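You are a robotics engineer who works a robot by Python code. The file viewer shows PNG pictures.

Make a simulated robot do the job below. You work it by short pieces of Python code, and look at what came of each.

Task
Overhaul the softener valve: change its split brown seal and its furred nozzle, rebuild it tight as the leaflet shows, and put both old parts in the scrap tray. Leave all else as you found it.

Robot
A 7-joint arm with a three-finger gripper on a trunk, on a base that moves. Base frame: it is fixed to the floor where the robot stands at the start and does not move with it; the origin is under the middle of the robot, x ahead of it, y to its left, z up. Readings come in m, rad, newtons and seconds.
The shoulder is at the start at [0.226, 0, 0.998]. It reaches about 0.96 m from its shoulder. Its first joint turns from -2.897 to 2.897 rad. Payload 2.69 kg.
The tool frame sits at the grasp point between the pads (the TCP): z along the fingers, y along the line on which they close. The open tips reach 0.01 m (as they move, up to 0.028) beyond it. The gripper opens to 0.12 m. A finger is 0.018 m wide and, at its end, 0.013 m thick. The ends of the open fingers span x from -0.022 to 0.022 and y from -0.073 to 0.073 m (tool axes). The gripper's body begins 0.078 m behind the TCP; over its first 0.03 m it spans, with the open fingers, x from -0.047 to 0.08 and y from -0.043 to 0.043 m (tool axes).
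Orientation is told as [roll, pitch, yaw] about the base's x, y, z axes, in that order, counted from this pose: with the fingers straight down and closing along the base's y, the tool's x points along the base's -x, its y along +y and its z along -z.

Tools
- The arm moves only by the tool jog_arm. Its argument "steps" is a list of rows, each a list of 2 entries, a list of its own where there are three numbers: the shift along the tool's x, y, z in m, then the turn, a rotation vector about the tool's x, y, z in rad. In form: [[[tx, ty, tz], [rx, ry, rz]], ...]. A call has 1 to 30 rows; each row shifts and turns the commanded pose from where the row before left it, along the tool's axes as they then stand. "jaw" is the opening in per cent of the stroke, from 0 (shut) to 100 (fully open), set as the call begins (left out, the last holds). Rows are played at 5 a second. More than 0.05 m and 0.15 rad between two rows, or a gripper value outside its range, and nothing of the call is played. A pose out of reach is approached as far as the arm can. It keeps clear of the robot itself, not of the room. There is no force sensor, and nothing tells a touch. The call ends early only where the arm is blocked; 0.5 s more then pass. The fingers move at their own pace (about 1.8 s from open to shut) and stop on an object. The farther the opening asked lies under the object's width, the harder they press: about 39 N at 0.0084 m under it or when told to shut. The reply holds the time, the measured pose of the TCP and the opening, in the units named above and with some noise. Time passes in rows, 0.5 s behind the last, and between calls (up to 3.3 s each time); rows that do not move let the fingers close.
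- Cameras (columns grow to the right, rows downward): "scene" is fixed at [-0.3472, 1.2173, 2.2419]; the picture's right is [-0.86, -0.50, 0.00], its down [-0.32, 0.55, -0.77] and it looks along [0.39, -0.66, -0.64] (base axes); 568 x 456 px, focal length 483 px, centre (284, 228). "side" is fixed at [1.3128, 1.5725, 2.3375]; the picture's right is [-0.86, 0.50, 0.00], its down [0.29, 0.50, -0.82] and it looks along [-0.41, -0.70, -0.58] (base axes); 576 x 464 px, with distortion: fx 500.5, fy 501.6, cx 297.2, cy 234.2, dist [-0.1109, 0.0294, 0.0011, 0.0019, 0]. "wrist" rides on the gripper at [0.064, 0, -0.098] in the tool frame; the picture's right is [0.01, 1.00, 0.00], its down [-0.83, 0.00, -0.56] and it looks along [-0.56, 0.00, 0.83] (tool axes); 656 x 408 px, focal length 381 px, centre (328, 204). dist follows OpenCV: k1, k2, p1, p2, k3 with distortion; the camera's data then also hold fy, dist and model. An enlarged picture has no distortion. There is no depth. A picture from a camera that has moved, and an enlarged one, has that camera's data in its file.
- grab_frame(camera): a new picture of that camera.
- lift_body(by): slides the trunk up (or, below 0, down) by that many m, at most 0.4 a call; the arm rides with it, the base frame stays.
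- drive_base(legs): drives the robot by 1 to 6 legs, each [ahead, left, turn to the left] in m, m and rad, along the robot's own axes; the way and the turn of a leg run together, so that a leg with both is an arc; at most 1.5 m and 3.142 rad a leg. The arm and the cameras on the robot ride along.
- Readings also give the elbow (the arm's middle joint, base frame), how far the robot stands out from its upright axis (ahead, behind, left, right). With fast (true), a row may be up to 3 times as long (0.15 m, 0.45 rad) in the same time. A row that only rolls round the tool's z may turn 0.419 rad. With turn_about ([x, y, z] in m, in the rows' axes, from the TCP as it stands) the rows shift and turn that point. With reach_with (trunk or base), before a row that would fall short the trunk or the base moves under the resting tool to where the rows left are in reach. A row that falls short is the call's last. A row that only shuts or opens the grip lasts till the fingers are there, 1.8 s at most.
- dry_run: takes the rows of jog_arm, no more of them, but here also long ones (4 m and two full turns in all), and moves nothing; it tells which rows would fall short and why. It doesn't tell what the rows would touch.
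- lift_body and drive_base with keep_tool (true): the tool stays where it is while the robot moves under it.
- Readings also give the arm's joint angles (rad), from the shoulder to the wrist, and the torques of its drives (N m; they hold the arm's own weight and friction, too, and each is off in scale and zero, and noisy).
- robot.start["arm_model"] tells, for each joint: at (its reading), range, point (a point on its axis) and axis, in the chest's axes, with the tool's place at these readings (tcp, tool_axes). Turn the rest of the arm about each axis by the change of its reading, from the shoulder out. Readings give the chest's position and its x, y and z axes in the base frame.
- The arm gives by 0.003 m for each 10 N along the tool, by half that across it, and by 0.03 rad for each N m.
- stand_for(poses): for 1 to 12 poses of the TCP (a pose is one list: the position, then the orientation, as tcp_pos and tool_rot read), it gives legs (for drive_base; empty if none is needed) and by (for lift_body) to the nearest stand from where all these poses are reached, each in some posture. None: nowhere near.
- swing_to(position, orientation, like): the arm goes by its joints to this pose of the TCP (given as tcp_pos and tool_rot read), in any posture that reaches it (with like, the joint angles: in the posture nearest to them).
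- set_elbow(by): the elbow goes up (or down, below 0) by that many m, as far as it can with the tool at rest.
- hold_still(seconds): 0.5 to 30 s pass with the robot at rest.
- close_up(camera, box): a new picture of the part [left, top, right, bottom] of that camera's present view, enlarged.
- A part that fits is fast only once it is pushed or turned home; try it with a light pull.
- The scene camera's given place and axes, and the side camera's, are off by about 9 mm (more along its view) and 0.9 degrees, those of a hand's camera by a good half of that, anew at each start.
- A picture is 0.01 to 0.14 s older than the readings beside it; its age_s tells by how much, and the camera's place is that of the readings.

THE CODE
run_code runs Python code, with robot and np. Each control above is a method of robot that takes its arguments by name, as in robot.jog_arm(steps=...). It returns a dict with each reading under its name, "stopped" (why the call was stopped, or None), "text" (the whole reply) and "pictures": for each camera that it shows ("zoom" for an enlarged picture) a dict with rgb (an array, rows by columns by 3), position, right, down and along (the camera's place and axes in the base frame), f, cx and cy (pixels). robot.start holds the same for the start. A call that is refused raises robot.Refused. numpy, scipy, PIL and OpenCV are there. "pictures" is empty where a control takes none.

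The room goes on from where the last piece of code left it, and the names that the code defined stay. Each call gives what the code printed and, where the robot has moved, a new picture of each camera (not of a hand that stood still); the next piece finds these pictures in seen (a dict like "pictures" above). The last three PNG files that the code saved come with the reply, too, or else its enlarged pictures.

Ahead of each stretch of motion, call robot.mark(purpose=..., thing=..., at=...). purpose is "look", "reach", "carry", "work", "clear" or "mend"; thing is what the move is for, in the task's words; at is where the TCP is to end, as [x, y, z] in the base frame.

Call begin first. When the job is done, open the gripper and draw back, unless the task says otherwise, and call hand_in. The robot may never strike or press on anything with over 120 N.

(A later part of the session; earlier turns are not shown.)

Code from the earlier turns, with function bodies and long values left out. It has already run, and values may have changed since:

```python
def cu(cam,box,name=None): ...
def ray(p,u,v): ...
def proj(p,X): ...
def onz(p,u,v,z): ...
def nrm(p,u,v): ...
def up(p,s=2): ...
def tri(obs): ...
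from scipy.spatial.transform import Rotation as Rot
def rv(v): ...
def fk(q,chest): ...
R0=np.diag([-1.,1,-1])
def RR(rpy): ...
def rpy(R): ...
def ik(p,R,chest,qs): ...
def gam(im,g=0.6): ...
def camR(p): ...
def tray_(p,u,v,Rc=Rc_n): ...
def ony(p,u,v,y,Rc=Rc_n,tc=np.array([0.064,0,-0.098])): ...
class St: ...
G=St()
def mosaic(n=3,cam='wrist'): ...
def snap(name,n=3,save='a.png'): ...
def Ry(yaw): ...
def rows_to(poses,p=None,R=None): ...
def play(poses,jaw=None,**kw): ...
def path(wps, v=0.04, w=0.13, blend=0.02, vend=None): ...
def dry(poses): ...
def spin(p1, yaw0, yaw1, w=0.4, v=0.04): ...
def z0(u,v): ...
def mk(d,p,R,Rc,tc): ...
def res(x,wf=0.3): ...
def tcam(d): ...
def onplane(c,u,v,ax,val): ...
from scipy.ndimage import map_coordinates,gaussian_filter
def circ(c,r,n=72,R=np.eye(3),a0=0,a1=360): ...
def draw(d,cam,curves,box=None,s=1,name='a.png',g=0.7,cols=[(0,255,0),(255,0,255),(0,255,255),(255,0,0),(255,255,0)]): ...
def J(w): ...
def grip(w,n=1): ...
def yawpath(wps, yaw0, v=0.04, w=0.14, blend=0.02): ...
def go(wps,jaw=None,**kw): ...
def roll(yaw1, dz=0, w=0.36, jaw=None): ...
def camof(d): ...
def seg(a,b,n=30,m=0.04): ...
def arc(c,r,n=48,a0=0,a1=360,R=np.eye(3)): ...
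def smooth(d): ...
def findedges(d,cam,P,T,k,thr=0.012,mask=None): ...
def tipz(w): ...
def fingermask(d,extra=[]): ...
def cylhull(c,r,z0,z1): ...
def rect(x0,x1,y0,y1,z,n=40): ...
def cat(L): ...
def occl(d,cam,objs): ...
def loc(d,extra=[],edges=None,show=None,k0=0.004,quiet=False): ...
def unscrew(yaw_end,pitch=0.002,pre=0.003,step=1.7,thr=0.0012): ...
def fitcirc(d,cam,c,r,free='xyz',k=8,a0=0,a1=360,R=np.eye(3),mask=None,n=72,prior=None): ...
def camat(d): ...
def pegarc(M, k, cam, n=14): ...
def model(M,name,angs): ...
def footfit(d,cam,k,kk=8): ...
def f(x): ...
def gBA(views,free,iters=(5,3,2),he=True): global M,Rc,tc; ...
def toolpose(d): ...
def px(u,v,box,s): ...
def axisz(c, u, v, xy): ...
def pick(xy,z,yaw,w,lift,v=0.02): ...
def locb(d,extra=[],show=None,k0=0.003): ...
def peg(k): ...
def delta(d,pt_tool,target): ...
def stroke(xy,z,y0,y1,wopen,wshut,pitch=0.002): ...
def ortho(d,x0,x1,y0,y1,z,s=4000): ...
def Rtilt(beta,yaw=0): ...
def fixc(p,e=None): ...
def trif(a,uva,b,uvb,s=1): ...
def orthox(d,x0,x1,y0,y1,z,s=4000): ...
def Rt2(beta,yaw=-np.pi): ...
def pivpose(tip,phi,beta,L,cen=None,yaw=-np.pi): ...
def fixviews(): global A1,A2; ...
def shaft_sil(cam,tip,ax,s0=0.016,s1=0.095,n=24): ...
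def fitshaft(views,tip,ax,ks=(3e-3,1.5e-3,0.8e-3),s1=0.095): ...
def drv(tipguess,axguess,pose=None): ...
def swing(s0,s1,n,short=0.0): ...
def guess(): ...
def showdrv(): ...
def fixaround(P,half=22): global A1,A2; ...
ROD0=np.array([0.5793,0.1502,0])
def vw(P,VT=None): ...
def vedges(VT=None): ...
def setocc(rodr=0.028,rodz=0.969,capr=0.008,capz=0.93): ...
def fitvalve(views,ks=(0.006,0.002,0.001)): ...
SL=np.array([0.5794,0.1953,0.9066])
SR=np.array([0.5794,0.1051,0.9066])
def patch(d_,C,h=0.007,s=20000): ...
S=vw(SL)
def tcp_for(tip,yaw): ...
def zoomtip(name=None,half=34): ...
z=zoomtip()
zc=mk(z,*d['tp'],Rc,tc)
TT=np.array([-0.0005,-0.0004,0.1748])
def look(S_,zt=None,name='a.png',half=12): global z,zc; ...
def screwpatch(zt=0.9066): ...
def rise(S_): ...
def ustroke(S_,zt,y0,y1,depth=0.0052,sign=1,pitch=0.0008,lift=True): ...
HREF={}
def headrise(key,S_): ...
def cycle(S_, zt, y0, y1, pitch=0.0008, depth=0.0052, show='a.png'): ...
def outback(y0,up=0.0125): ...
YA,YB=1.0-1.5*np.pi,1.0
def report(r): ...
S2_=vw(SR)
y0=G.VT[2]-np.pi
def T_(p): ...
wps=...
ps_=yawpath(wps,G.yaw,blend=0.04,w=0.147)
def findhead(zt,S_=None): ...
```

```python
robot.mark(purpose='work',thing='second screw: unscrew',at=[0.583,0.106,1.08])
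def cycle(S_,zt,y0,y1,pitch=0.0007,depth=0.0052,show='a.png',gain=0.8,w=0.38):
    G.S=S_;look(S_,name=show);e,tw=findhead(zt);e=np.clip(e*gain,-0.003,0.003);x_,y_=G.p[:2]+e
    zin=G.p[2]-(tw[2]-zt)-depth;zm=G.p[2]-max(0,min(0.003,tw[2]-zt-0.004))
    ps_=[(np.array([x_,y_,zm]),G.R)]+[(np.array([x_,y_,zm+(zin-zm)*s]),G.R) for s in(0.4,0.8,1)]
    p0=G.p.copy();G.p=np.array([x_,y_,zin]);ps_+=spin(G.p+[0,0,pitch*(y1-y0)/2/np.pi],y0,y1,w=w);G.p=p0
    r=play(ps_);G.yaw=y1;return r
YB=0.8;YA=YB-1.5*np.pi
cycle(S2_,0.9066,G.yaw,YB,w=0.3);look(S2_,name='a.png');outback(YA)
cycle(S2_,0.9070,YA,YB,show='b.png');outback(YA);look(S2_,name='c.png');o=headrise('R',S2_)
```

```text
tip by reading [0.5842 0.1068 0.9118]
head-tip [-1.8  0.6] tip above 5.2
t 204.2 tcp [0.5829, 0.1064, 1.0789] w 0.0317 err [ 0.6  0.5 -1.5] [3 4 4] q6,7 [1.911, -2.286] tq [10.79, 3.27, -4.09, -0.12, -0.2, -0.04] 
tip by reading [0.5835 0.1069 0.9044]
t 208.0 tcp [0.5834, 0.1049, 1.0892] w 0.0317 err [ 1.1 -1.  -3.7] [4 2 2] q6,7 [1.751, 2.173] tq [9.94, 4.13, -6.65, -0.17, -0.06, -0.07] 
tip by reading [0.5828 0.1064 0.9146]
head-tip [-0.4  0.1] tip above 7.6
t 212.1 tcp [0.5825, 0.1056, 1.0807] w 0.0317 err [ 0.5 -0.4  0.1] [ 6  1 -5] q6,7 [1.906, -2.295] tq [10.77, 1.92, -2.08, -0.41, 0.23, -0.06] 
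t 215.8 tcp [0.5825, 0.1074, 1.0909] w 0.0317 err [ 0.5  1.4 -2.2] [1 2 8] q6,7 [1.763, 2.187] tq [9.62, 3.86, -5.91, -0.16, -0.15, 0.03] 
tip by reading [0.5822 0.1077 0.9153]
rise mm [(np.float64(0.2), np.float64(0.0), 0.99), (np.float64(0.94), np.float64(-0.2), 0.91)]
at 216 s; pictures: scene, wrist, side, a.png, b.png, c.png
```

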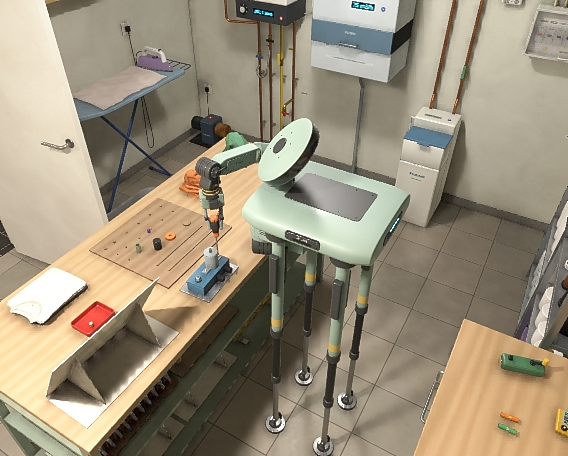

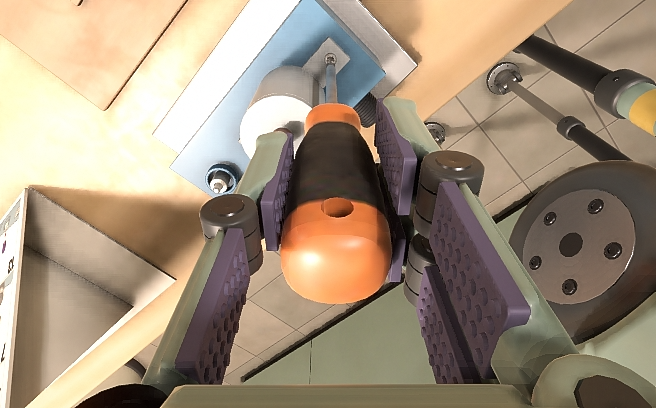

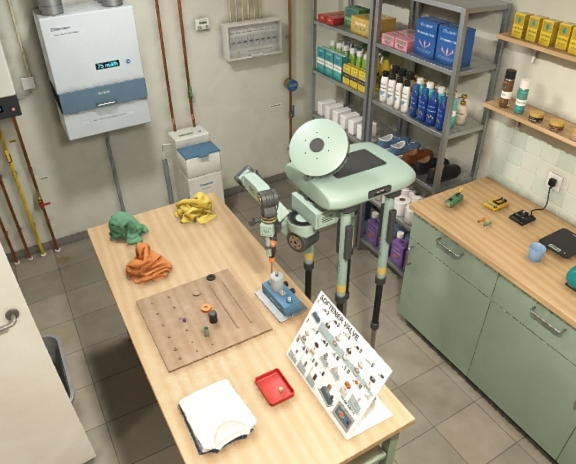

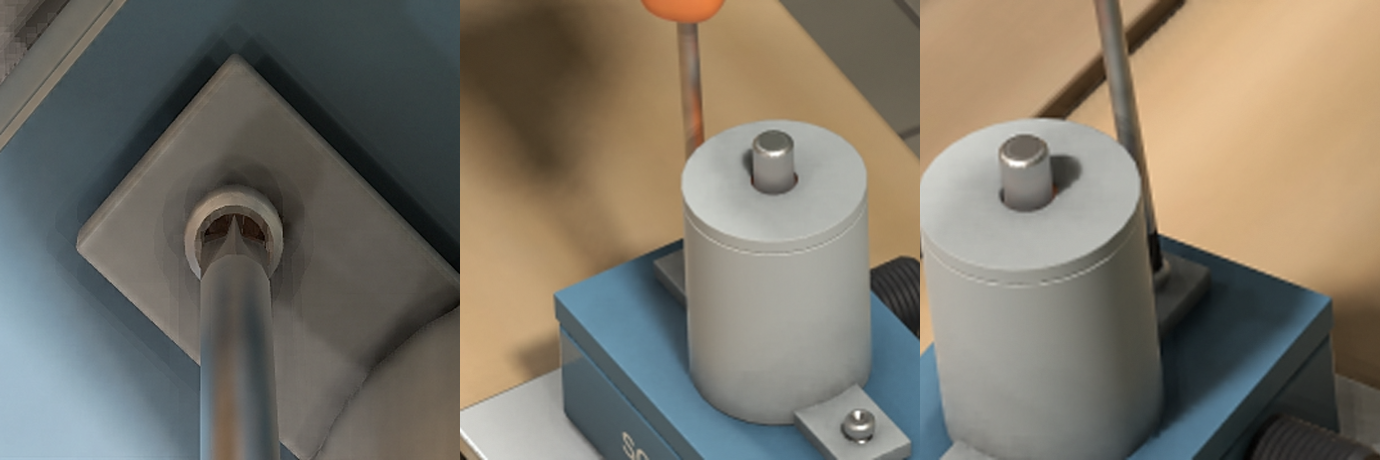

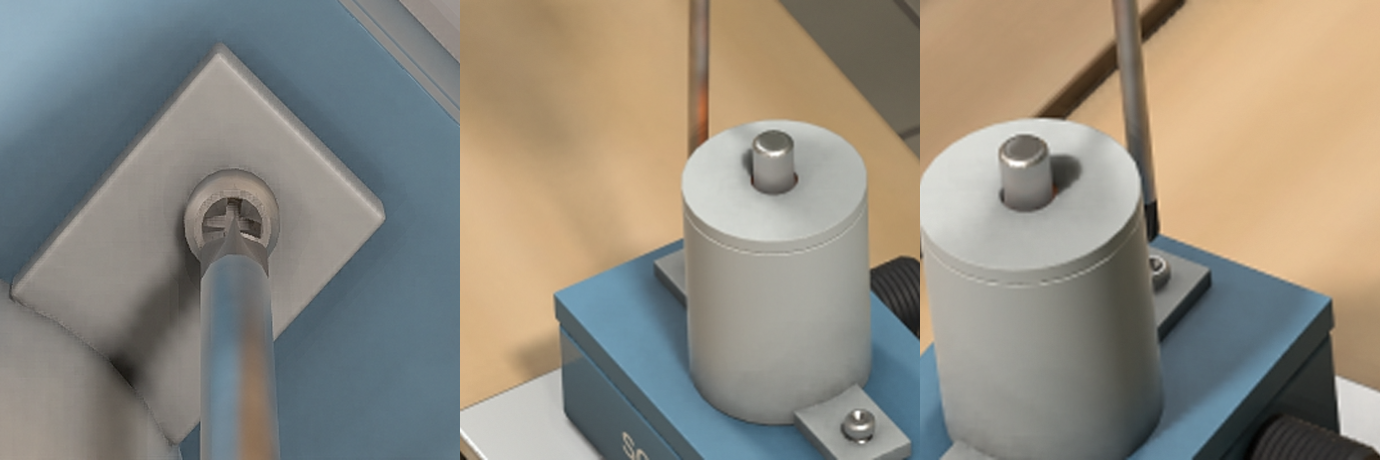

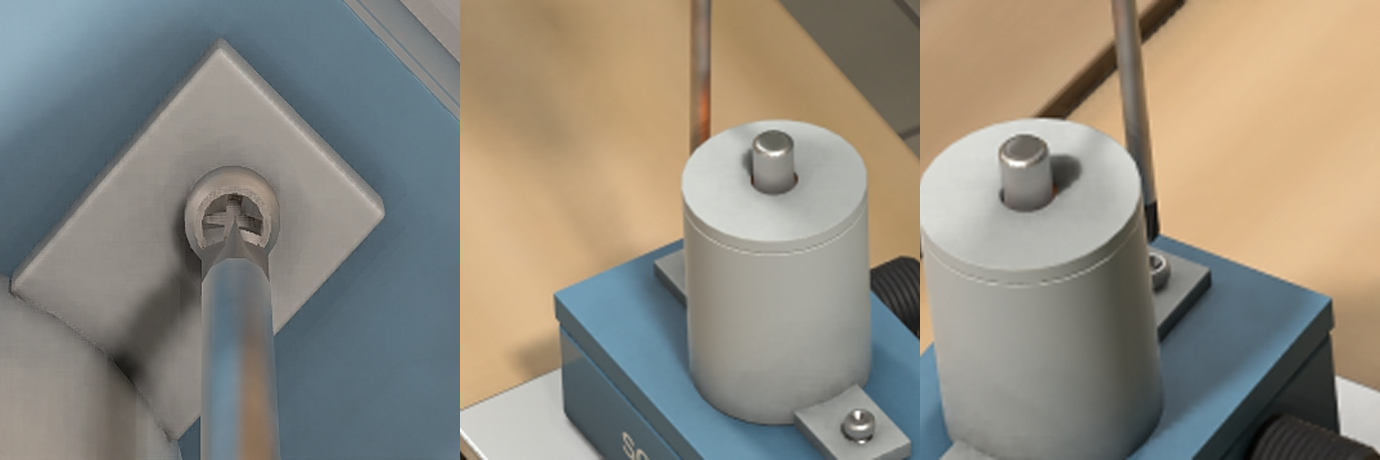

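```python
for i in range(4):
    r=cycle(S2_,0.9076+0.0005*i,YA,YB,pitch=0.0007 if i<3 else 0.0003)
    if r['stopped']: break
    if i<3: outback(YA)
    else: r=go([(G.p+[0,0,0.0135],G.yaw,0.008)])
    o=headrise('R',S2_)
look(S2_,name='b.png')
```

```text
tip by reading [0.5822 0.1077 0.9153]
head-tip [-0.2 -0.1] tip above 7.7
t 219.8 tcp [0.5823, 0.1063, 1.0814] w 0.0317 err [0.5 0.4 0.7] [ 3  0 -1] q6,7 [1.922, -2.272] tq [10.45, 1.93, -1.98, 0.24, -0.13, -0.08] 
t 223.6 tcp [0.5833, 0.1075, 1.0903] w 0.0317 err [ 1.5  1.6 -2.9] [2 4 1] q6,7 [1.758, 2.187] tq [9.7, 4.26, -6.08, -0.15, -0.2, -0.02] 
rise mm [(np.float64(0.1), np.float64(0.0), 0.99), (np.float64(1.54), np.float64(-0.2), 0.89)]
tip by reading [0.5826 0.1087 0.915 ]
head-tip [-0.5 -0.9] tip above 6.9
t 227.5 tcp [0.5814, 0.1055, 1.0816] w 0.0317 err [ 0.   0.3 -0. ] [ 4 -1  0] q6,7 [1.913, -2.285] tq [10.82, 2.65, -2.86, 0.17, 0.28, -0.1] 
t 231.2 tcp [0.5822, 0.1052, 1.089] w 0.0317 err [ 0.8 -0.  -5.1] [0 4 3] q6,7 [1.751, 2.173] tq [8.73, 3.88, -6.62, -0.07, -0.1, -0.05] 
rise mm [(np.float64(0.0), np.float64(0.5), 0.99), (np.float64(2.23), np.float64(-0.5), 0.85)]
tip by reading [0.582  0.1062 0.9141]
head-tip [0.6 0.3] tip above 5.5
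t 235.2 tcp [0.5826, 0.1064, 1.0826] w 0.0317 err [ 0.8  0.9 -1.3] [ 2 -1  4] q6,7 [1.911, -2.292] tq [10.43, 2.45, -3.77, -0.07, -0.21, -0.06] 
t 238.9 tcp [0.5823, 0.1053, 1.0919] w 0.0317 err [ 0.5 -0.2 -4.5] [3 3 6] q6,7 [1.77, 2.196] tq [9.8, 3.97, -6.16, -0.13, -0.11, -0.03] 
rise mm [(np.float64(0.1), np.float64(0.5), 0.99), (np.float64(2.83), np.float64(-1.0), 0.86)]
tip by reading [0.582  0.1068 0.9167]
head-tip [-0.2  0.5] tip above 7.6
t 242.8 tcp [0.5823, 0.1076, 1.082] w 0.0317 err [ 0.7  1.8 -1.9] [ 0 -1  3] q6,7 [1.908, -2.297] tq [10.73, 2.02, -2.71, 0.26, -0.12, -0.11] 
t 243.7 tcp [0.5832, 0.1067, 1.0915] w 0.0317 err [ 1.6  0.9 -5.9] [-4  5  5] q6,7 [1.922, -2.309] tq [10.7, 4.79, -5.58, -0.06, -0.16, -0.11] 
rise mm [(np.float64(-0.39), np.float64(4.5), 0.66), (np.float64(13.27), np.float64(3.0), 0.54)]
tip by reading [0.5834 0.1058 0.9169]
at 244 s; pictures: scene, wrist, side, a.png, b.png
```

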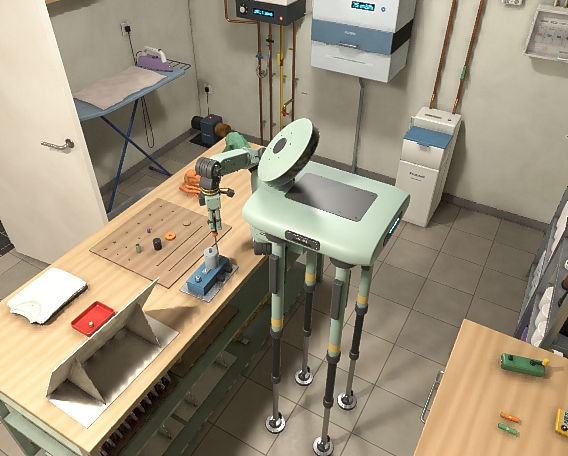

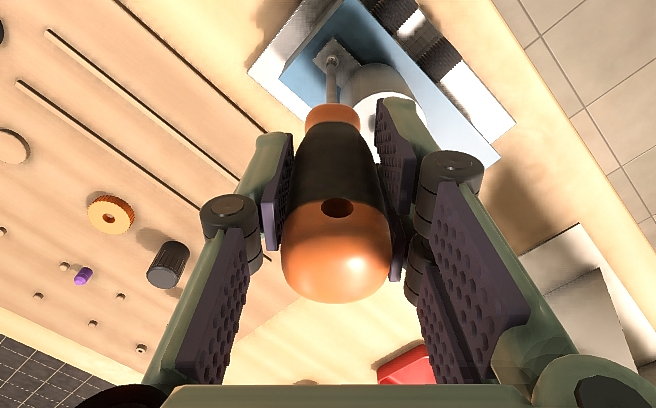

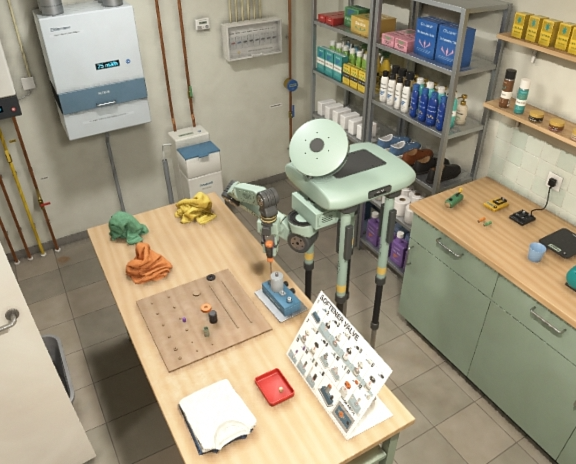

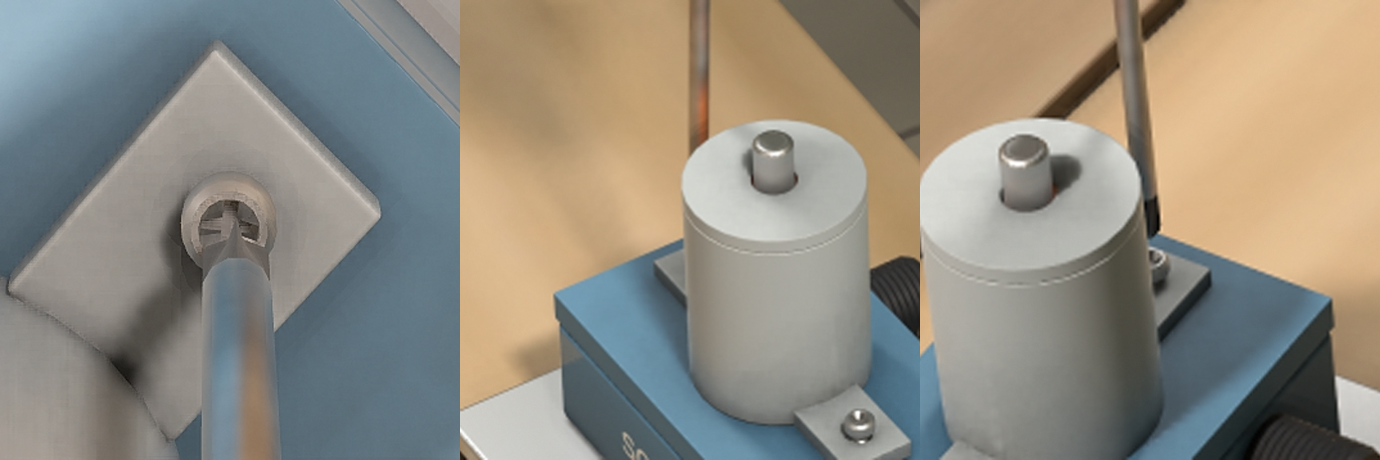

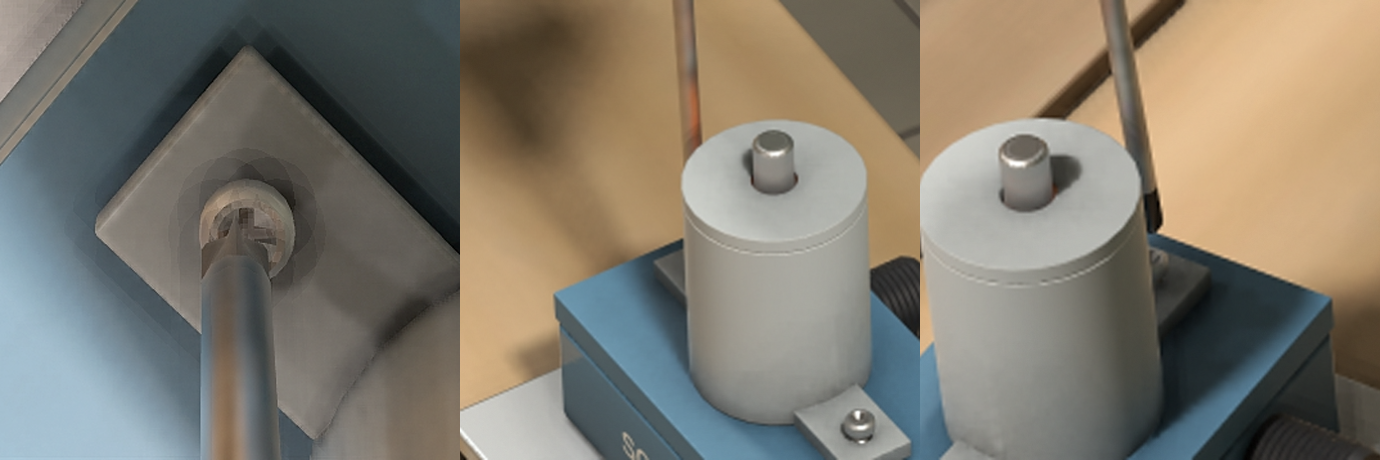

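```python
print(G.last['chest position'],G.last['trunk travel left (down, up)'])
G.p=G.p+[0.001,0,-0.004]   # resync my record with the readings
CEN=np.array([-0.0055,0,0.003]);L0=np.linalg.norm(TT-CEN);ph0=np.arctan2(TT[0]-CEN[0],TT[2]-CEN[2])
def layp(tip,phi,beta,L=None,yaw=0):
    R=Rot.from_euler('z',yaw).as_matrix()@rv([0,-beta,0])@R0;t=CEN+(L or L0)*np.array([np.sin(phi),0,np.cos(phi)]);return np.array(tip)-R@t,R
bS=np.radians(-25);tip0=np.array([0.756,0.012,0.848])
wps=[(G.p+[0.004,-0.002,0.012],Ry(0.7)),(np.array([0.68,0.06,1.10]),Ry(0.2)),layp(tip0+[0,0,0.035],ph0,bS*0.8),layp(tip0+[0,0,0.008],ph0,bS)]
ps_=path(wps,v=0.03,blend=0.015);print(np.array([p+R@TT for p,R in ps_])[::2])
dry(ps_[2::3]+[ps_[-1]]+[layp(tip0,ph0+(np.radians(80)-ph0)*s,bS*(1-s)) for s in np.linspace(0,1,6)])
robot.mark(purpose='carry',thing='screwdriver: lay it on the board',at=[0.92,0.012,0.881])
r=play(ps_);fixviews()
t,a,tt,at=drv(np.array(G.last['tcp_pos'])+RR(G.last['tool_rot'])@TT,G.R@(CEN-TT));showdrv()
```

```text
[0.2849, 0.0401, 1.0308] [-0.607, 0.006]
[[0.5876 0.1037 0.9267]
 [0.6311 0.0831 0.9281]
 [0.6795 0.0606 0.9243]
 [0.7087 0.0401 0.9068]
 [0.738  0.0217 0.891 ]
 [0.7559 0.0116 0.8649]]
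every row is in reach
t 246.5 tcp [0.8293, 0.0146, 1.0125] w 0.0314 err [-0.1  2.6 -2.1] [-3  1  3] q6,7 [2.011, -2.384] tq [19.5, 8.31, -2.28, 0.36, 0.36, -0.06] 
tip [0.759  0.0146 0.8564] [4.3 3. ] 48 | tool tip [-0.0024  0.0006  0.1712] phi -2.1 grip point [-0.0087 -0.0008 -0.0005]
at 246 s; pictures: scene, wrist, side, a.png
```

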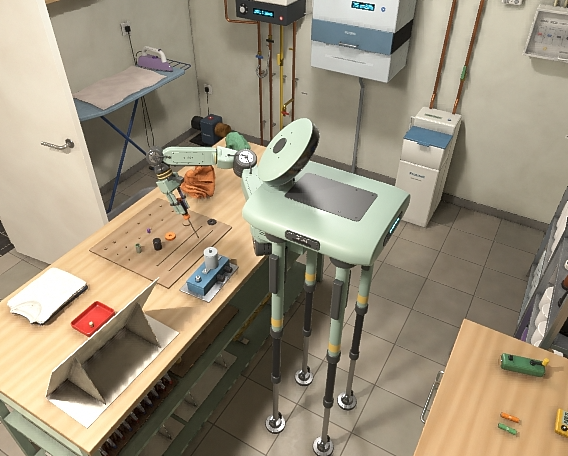

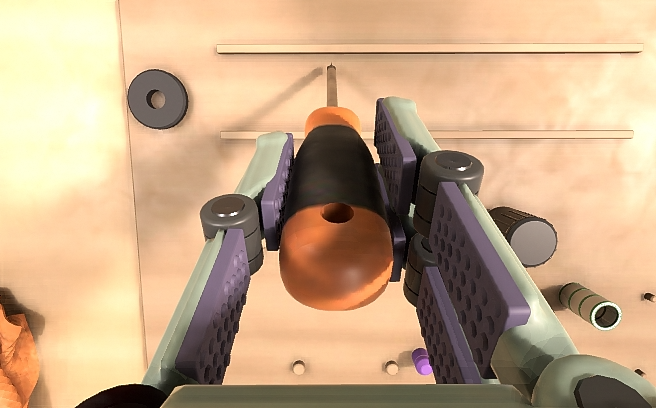

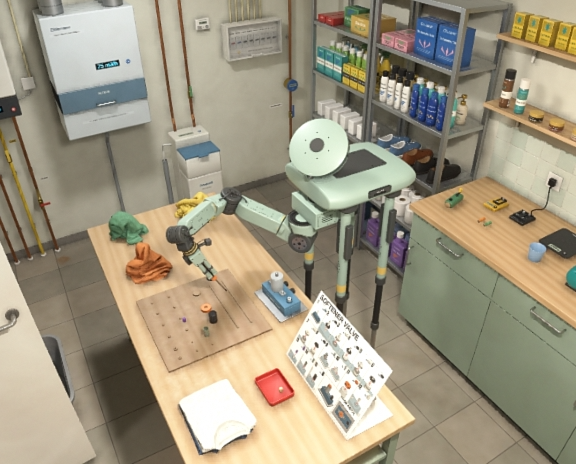

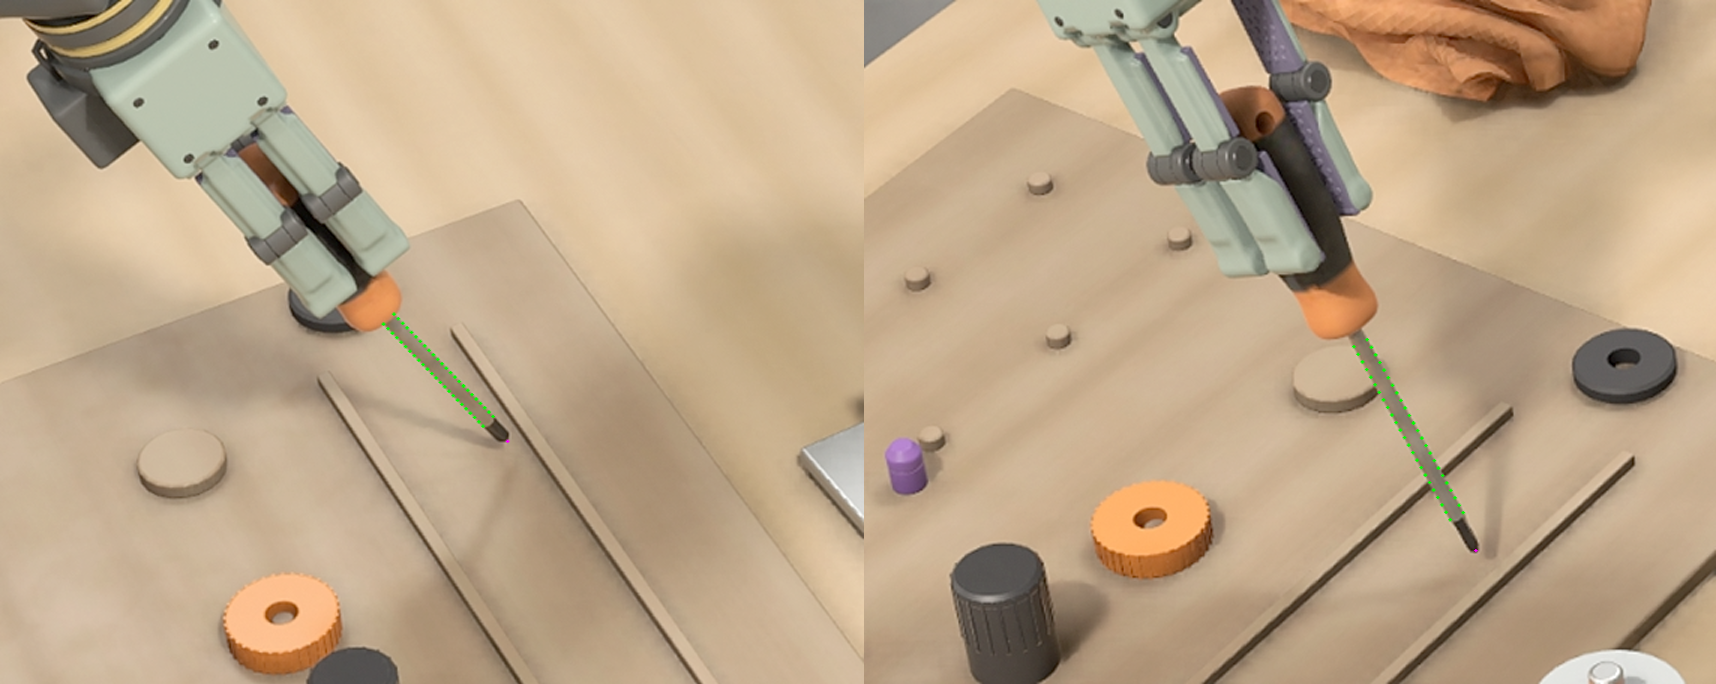

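```python
TT=tt.copy();TT[1]=0;CEN=np.array([-0.008,0,0.003]);L0=np.linalg.norm(TT-CEN);ph0=np.arctan2(TT[0]-CEN[0],TT[2]-CEN[2])
tip0=np.array([0.756,0.0105,0.849])
phE=np.radians(81)
def lay(s0,s1,n): return [layp(tip0,ph0+(phE-ph0)*s,bS*(1-s)) for s in np.linspace(s0,s1,n+1)[1:]]
r=play(path([layp(tip0,ph0,bS)],v=0.005)+lay(0,0.35,7));fixviews()
def guess2(): 
    t=np.array([0.756,0.012,0.848]);return t,np.array(G.last['tcp_pos'])+G.R@CEN-t
t,a,tt,at=drv(*guess2());showdrv()
```

```text
t 249.1 tcp [0.8694, 0.0114, 0.9695] w 0.0314 err [-0.5  0.9 -1.9] [-2  8  8] q6,7 [1.878, -2.431] tq [18.83, 7.75, -2.26, -0.14, -0.11, -0.12] 
tip [0.7572 0.0143 0.8493] [2.5 0.9] 45 | tool tip [0.0728 0.0039 0.1474] phi -31.7 grip point [-0.0155  0.0001  0.0042]
at 249 s; pictures: scene, wrist, side, a.png
```

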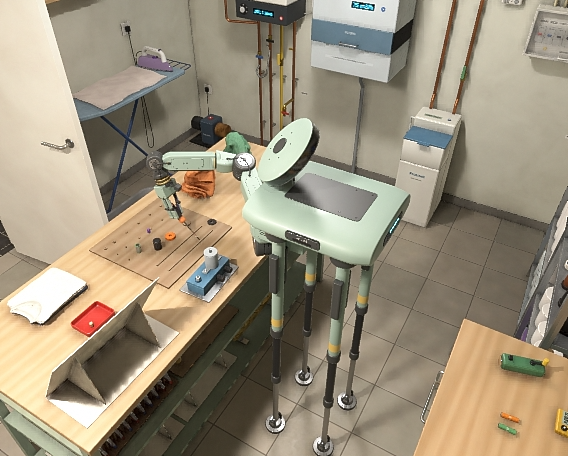

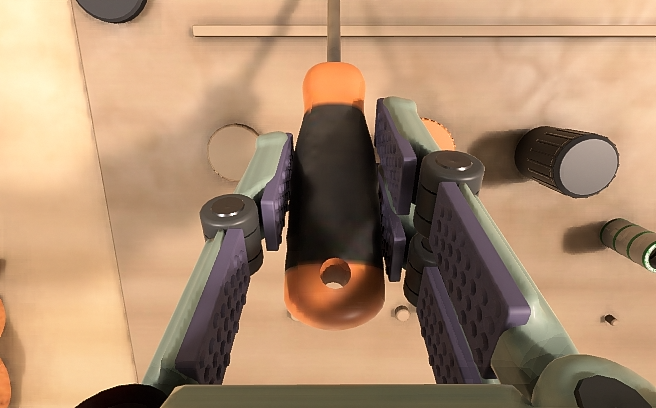

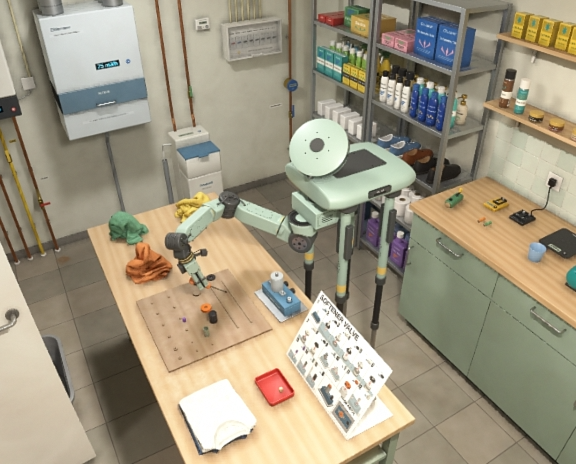

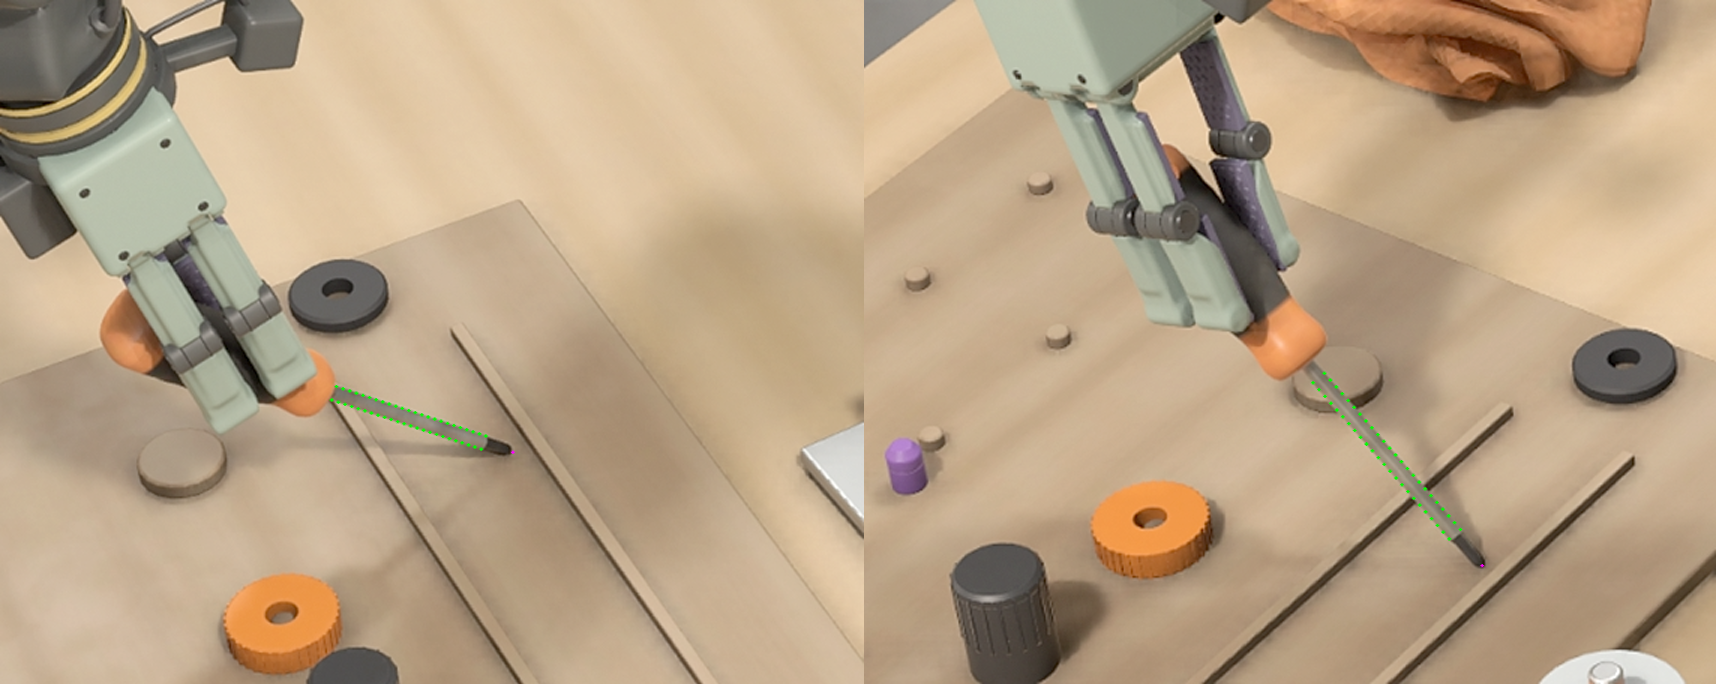

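```python
CEN=tt+at*((0.018-tt[2])/at[2]);CEN[1]=0;L0=np.linalg.norm((tt-CEN)[[0,2]]);ph0=np.arctan2(tt[0]-CEN[0],tt[2]-CEN[2]);bS=bS*0.65;print(CEN,L0,np.degrees(ph0))
tip0=G.p+G.R@(CEN+L0*np.array([np.sin(ph0),0,np.cos(ph0)]));print(tip0)
phE=np.arccos((0.8815-0.018-tip0[2])/L0);print(np.degrees(phE))
ss=np.cumsum([.7,1,1,1,1,1,1,1,.8,.5]);ss/=ss[-1]
r=play([lay(0,s,1)[0] for s in ss]);G.yaw=0
fixviews();t,a,tt,at=drv(*guess2());showdrv()
```

```text
[-0.007  0.     0.018] 0.15205312094221926 31.65278145047336
[0.7587 0.0105 0.8502]
84.98466622275706
t 251.5 tcp [0.9033, 0.0127, 0.8811] w 0.0314 err [ 0.1  2.2 -0.4] [-3  8  3] q6,7 [1.538, -2.368] tq [18.12, 8.33, -1.19, -0.17, -0.17, -0.01] 
tip [0.7565 0.0108 0.8468] [0.1 1.9] 28 | tool tip [ 0.1465 -0.0013  0.0355] phi -89.7 grip point [-0.005  -0.0141  0.0347]
at 251 s; pictures: scene, wrist, side, a.png
```

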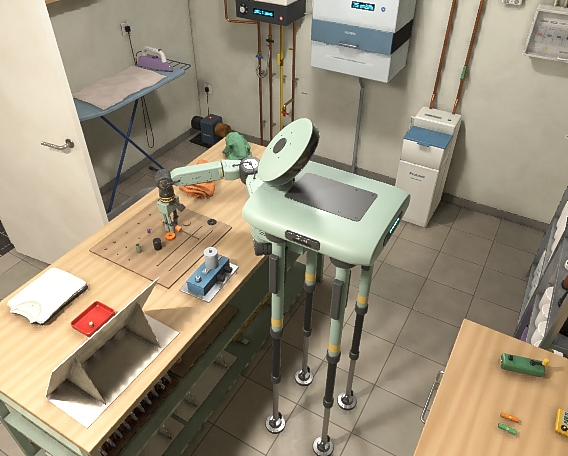

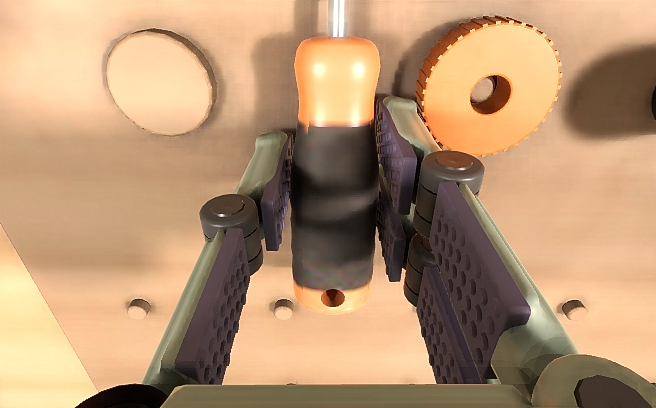

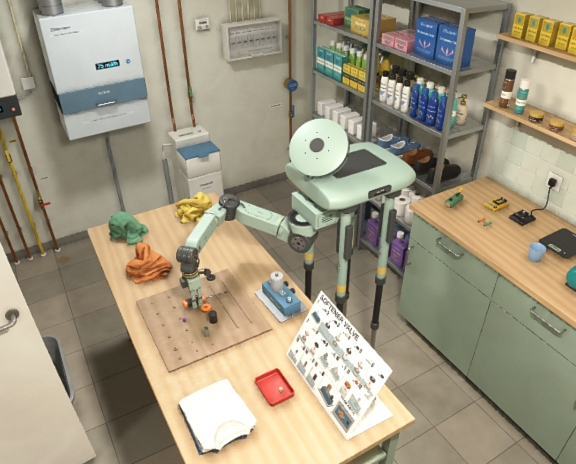

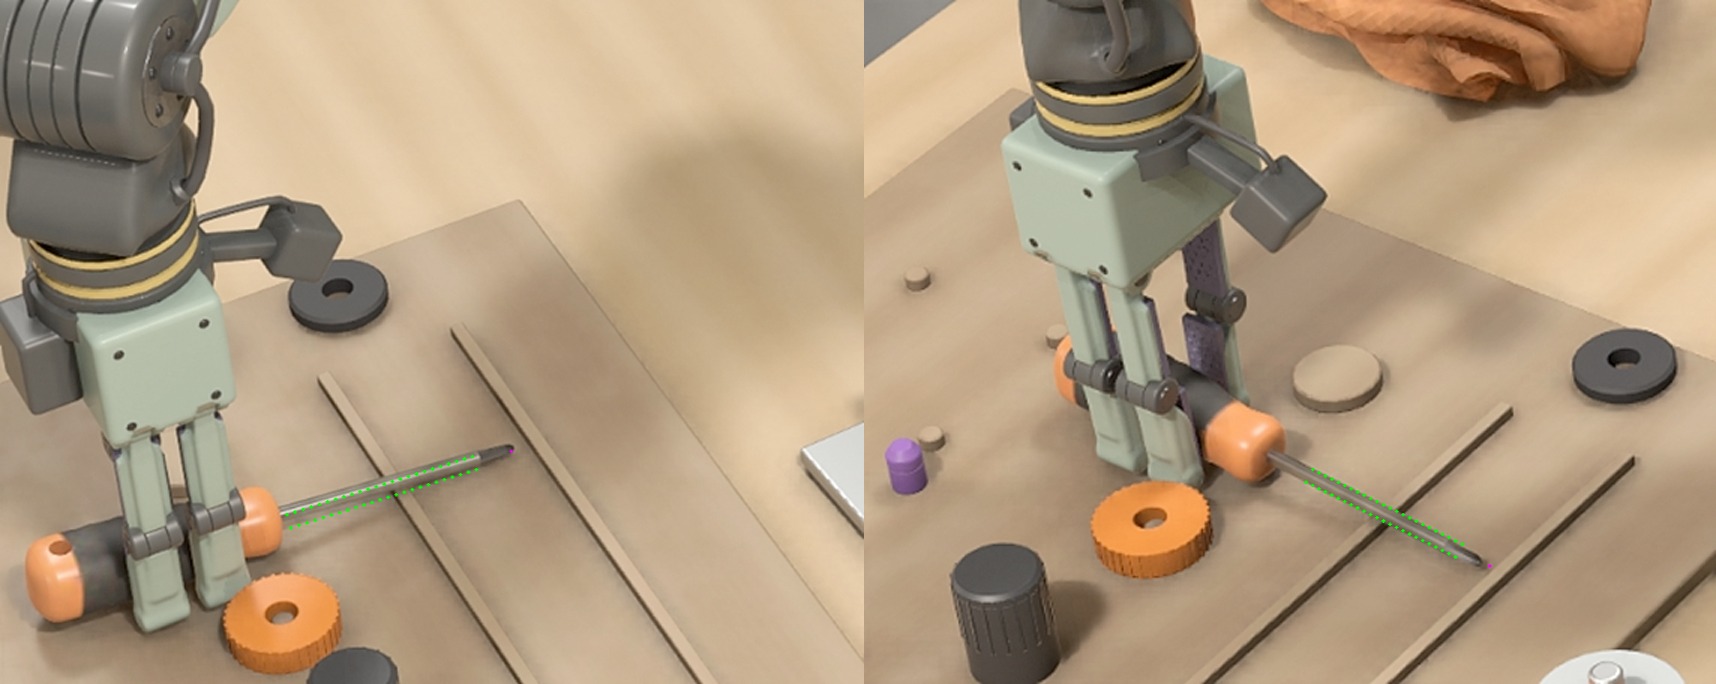

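```python
robot.mark(purpose='clear',thing='screwdriver',at=[0.903,0.01,0.93])
r=go([(G.p+[0,-0.002,0],0)],jaw=0.038)
rodw=vw(ROD0)[:2];yv=G.VT[2]
r=go([(G.p+[0,0,0.04],0,0.02)])
robot.mark(purpose='reach',thing='housing',at=[*rodw,0.975])
r=go([([0.80,0.05,1.0],0.02),([0.62,0.14,1.045],yv),([*rodw,1.035],yv)],jaw=0.07)
setocc();d=snap('h1',n=3,save=None);loc(d,k0=0.003)
draw(d,d['cam'],[circ([*rodw,0.9675],0.0265),cat(vedges())[0]],[350,0,1650,800],1,name='a.png');
fixviews()
```

```text
t 252.3 tcp [0.9042, 0.0097, 0.8798] w 0.0384 err [ 1.   1.2 -1.7] [2 3 3] q6,7 [1.531, -2.372] tq [19.09, 9.1, -1.77, -0.06, -0.15, -0.12] 
t 253.3 tcp [0.9021, 0.0102, 0.9214] w 0.0384 err [-1.1  1.7 -0.1] [2 3 3] q6,7 [1.588, -2.388] tq [18.45, 8.75, -2.02, -0.02, -0.1, -0.09] 
t 256.1 tcp [0.5805, 0.1494, 1.0314] w 0.0697 err [-0.2 -1.4 -3.6] [ 1 -2  0] q6,7 [1.698, -1.515] tq [9.97, 4.45, -5.76, 0.0, -0.16, -0.08] 
loc [0.5801 0.1486 1.0318] -read [-0.4 -0.8  0.4] -cmd [-0.5 -2.3 -3.2] tilt [1.3 1. ] n 207 in 190
at 256 s; pictures: scene, wrist, side, a.png
```

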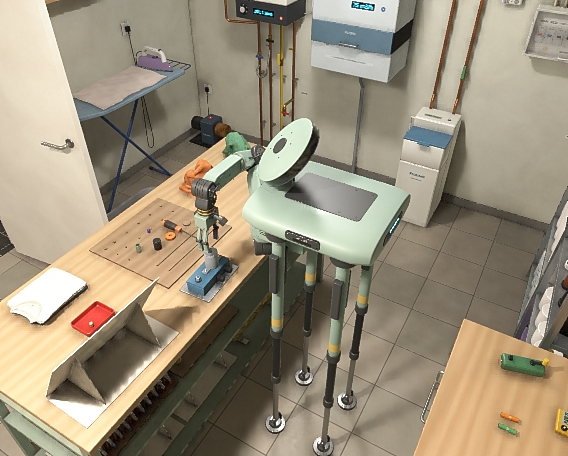

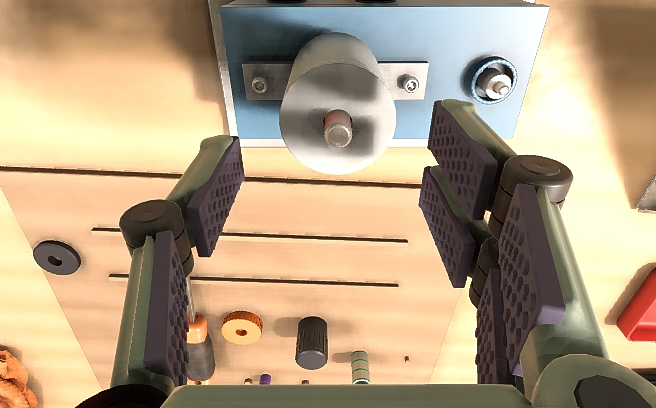

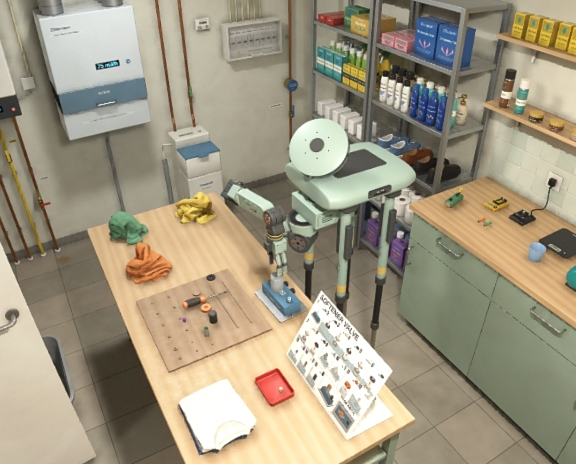

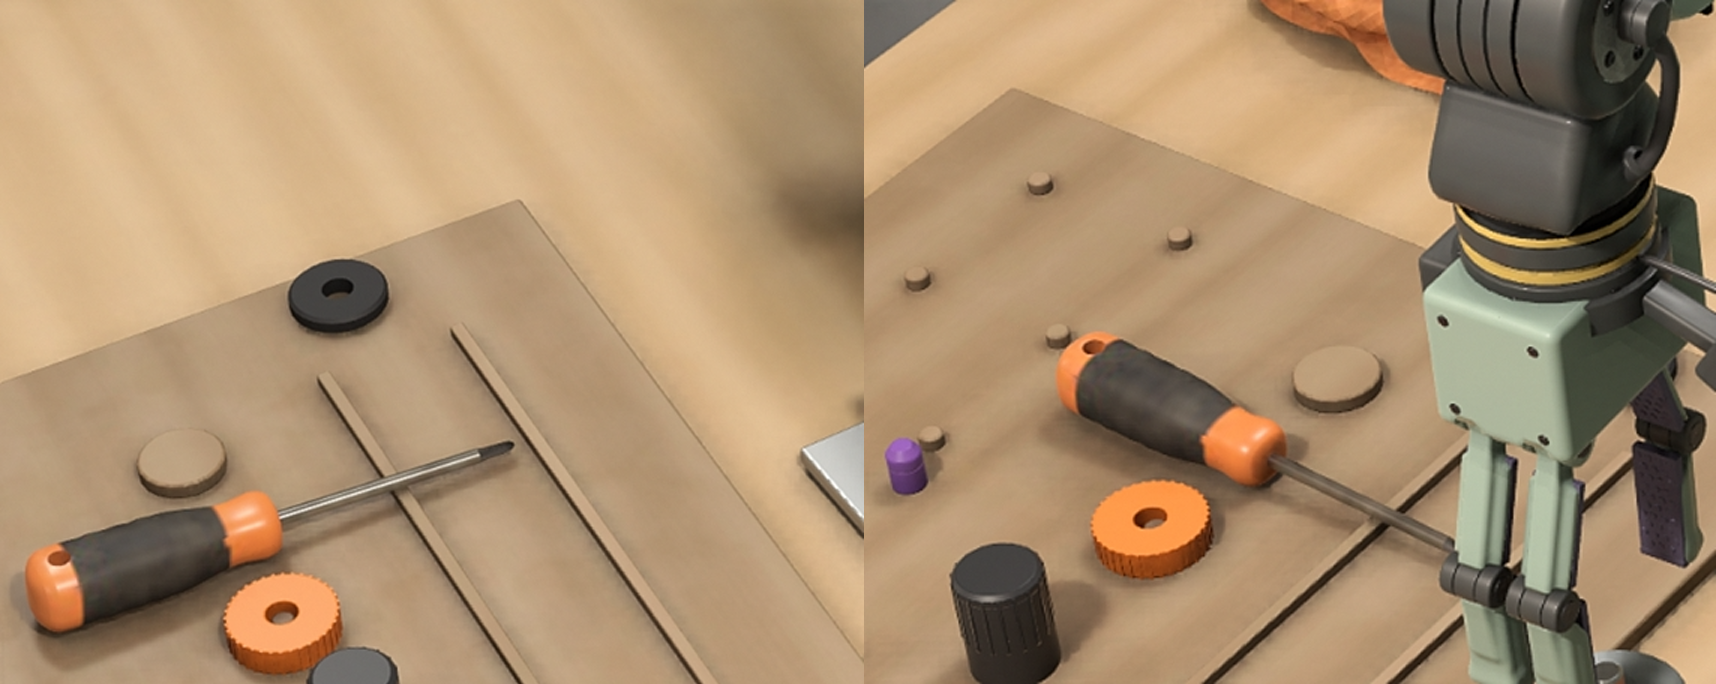

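```python
e=np.array([*rodw,0])-d['tp'][0];G.off=e.copy()
r=go([([G.p[0]+e[0]*0.7,G.p[1]+e[1]*0.7,0.967],yv,0.02)],jaw=0.064)
r=grip(0.045)
hoh=[cylhull([0,0],0.029,-0.02,0.072)]
d=snap('h2',n=2,save=None);loc(d,k0=0.002,extra=hoh)
robot.mark(purpose='carry',thing='housing to its disc on the board',at=[0.877,-0.045,0.915])
r=go([(G.p+[0,0,0.014],yv,0.004)])
look(vw(SL)+[0,-0.03,0.01],name='a.png',half=16)
d=snap('h3',n=2,save='b.png')
```

```text
t 257.5 tcp [0.5793, 0.1515, 0.9641] w 0.0632 err [-1.7 -0.9 -2.9] [1 0 0] q6,7 [1.583, -1.471] tq [10.43, 4.87, -4.48, -0.15, -0.25, 0.02] 
t 258.2 tcp [0.5792, 0.1515, 0.9641] w 0.0525 err [-1.8 -0.9 -2.9] [1 0 0] q6,7 [1.583, -1.471] tq [11.24, 5.14, -4.61, -0.07, -0.18, -0.04] 
loc [0.5793 0.151  0.9641] -read [ 0.1 -0.5 -0. ] -cmd [-1.7 -1.4 -2.9] tilt [ 0.5 -0.5] n 140 in 118
t 259.5 tcp [0.5805, 0.1515, 0.9791] w 0.0524 err [-0.5 -0.9 -1.9] [1 0 0] q6,7 [1.613, -1.482] tq [11.0, 5.09, -5.19, -0.15, -0.18, -0.09] 
tip by reading [0.5832 0.1509 0.8077]
at 260 s; pictures: scene, wrist, side, a.png, b.png
```

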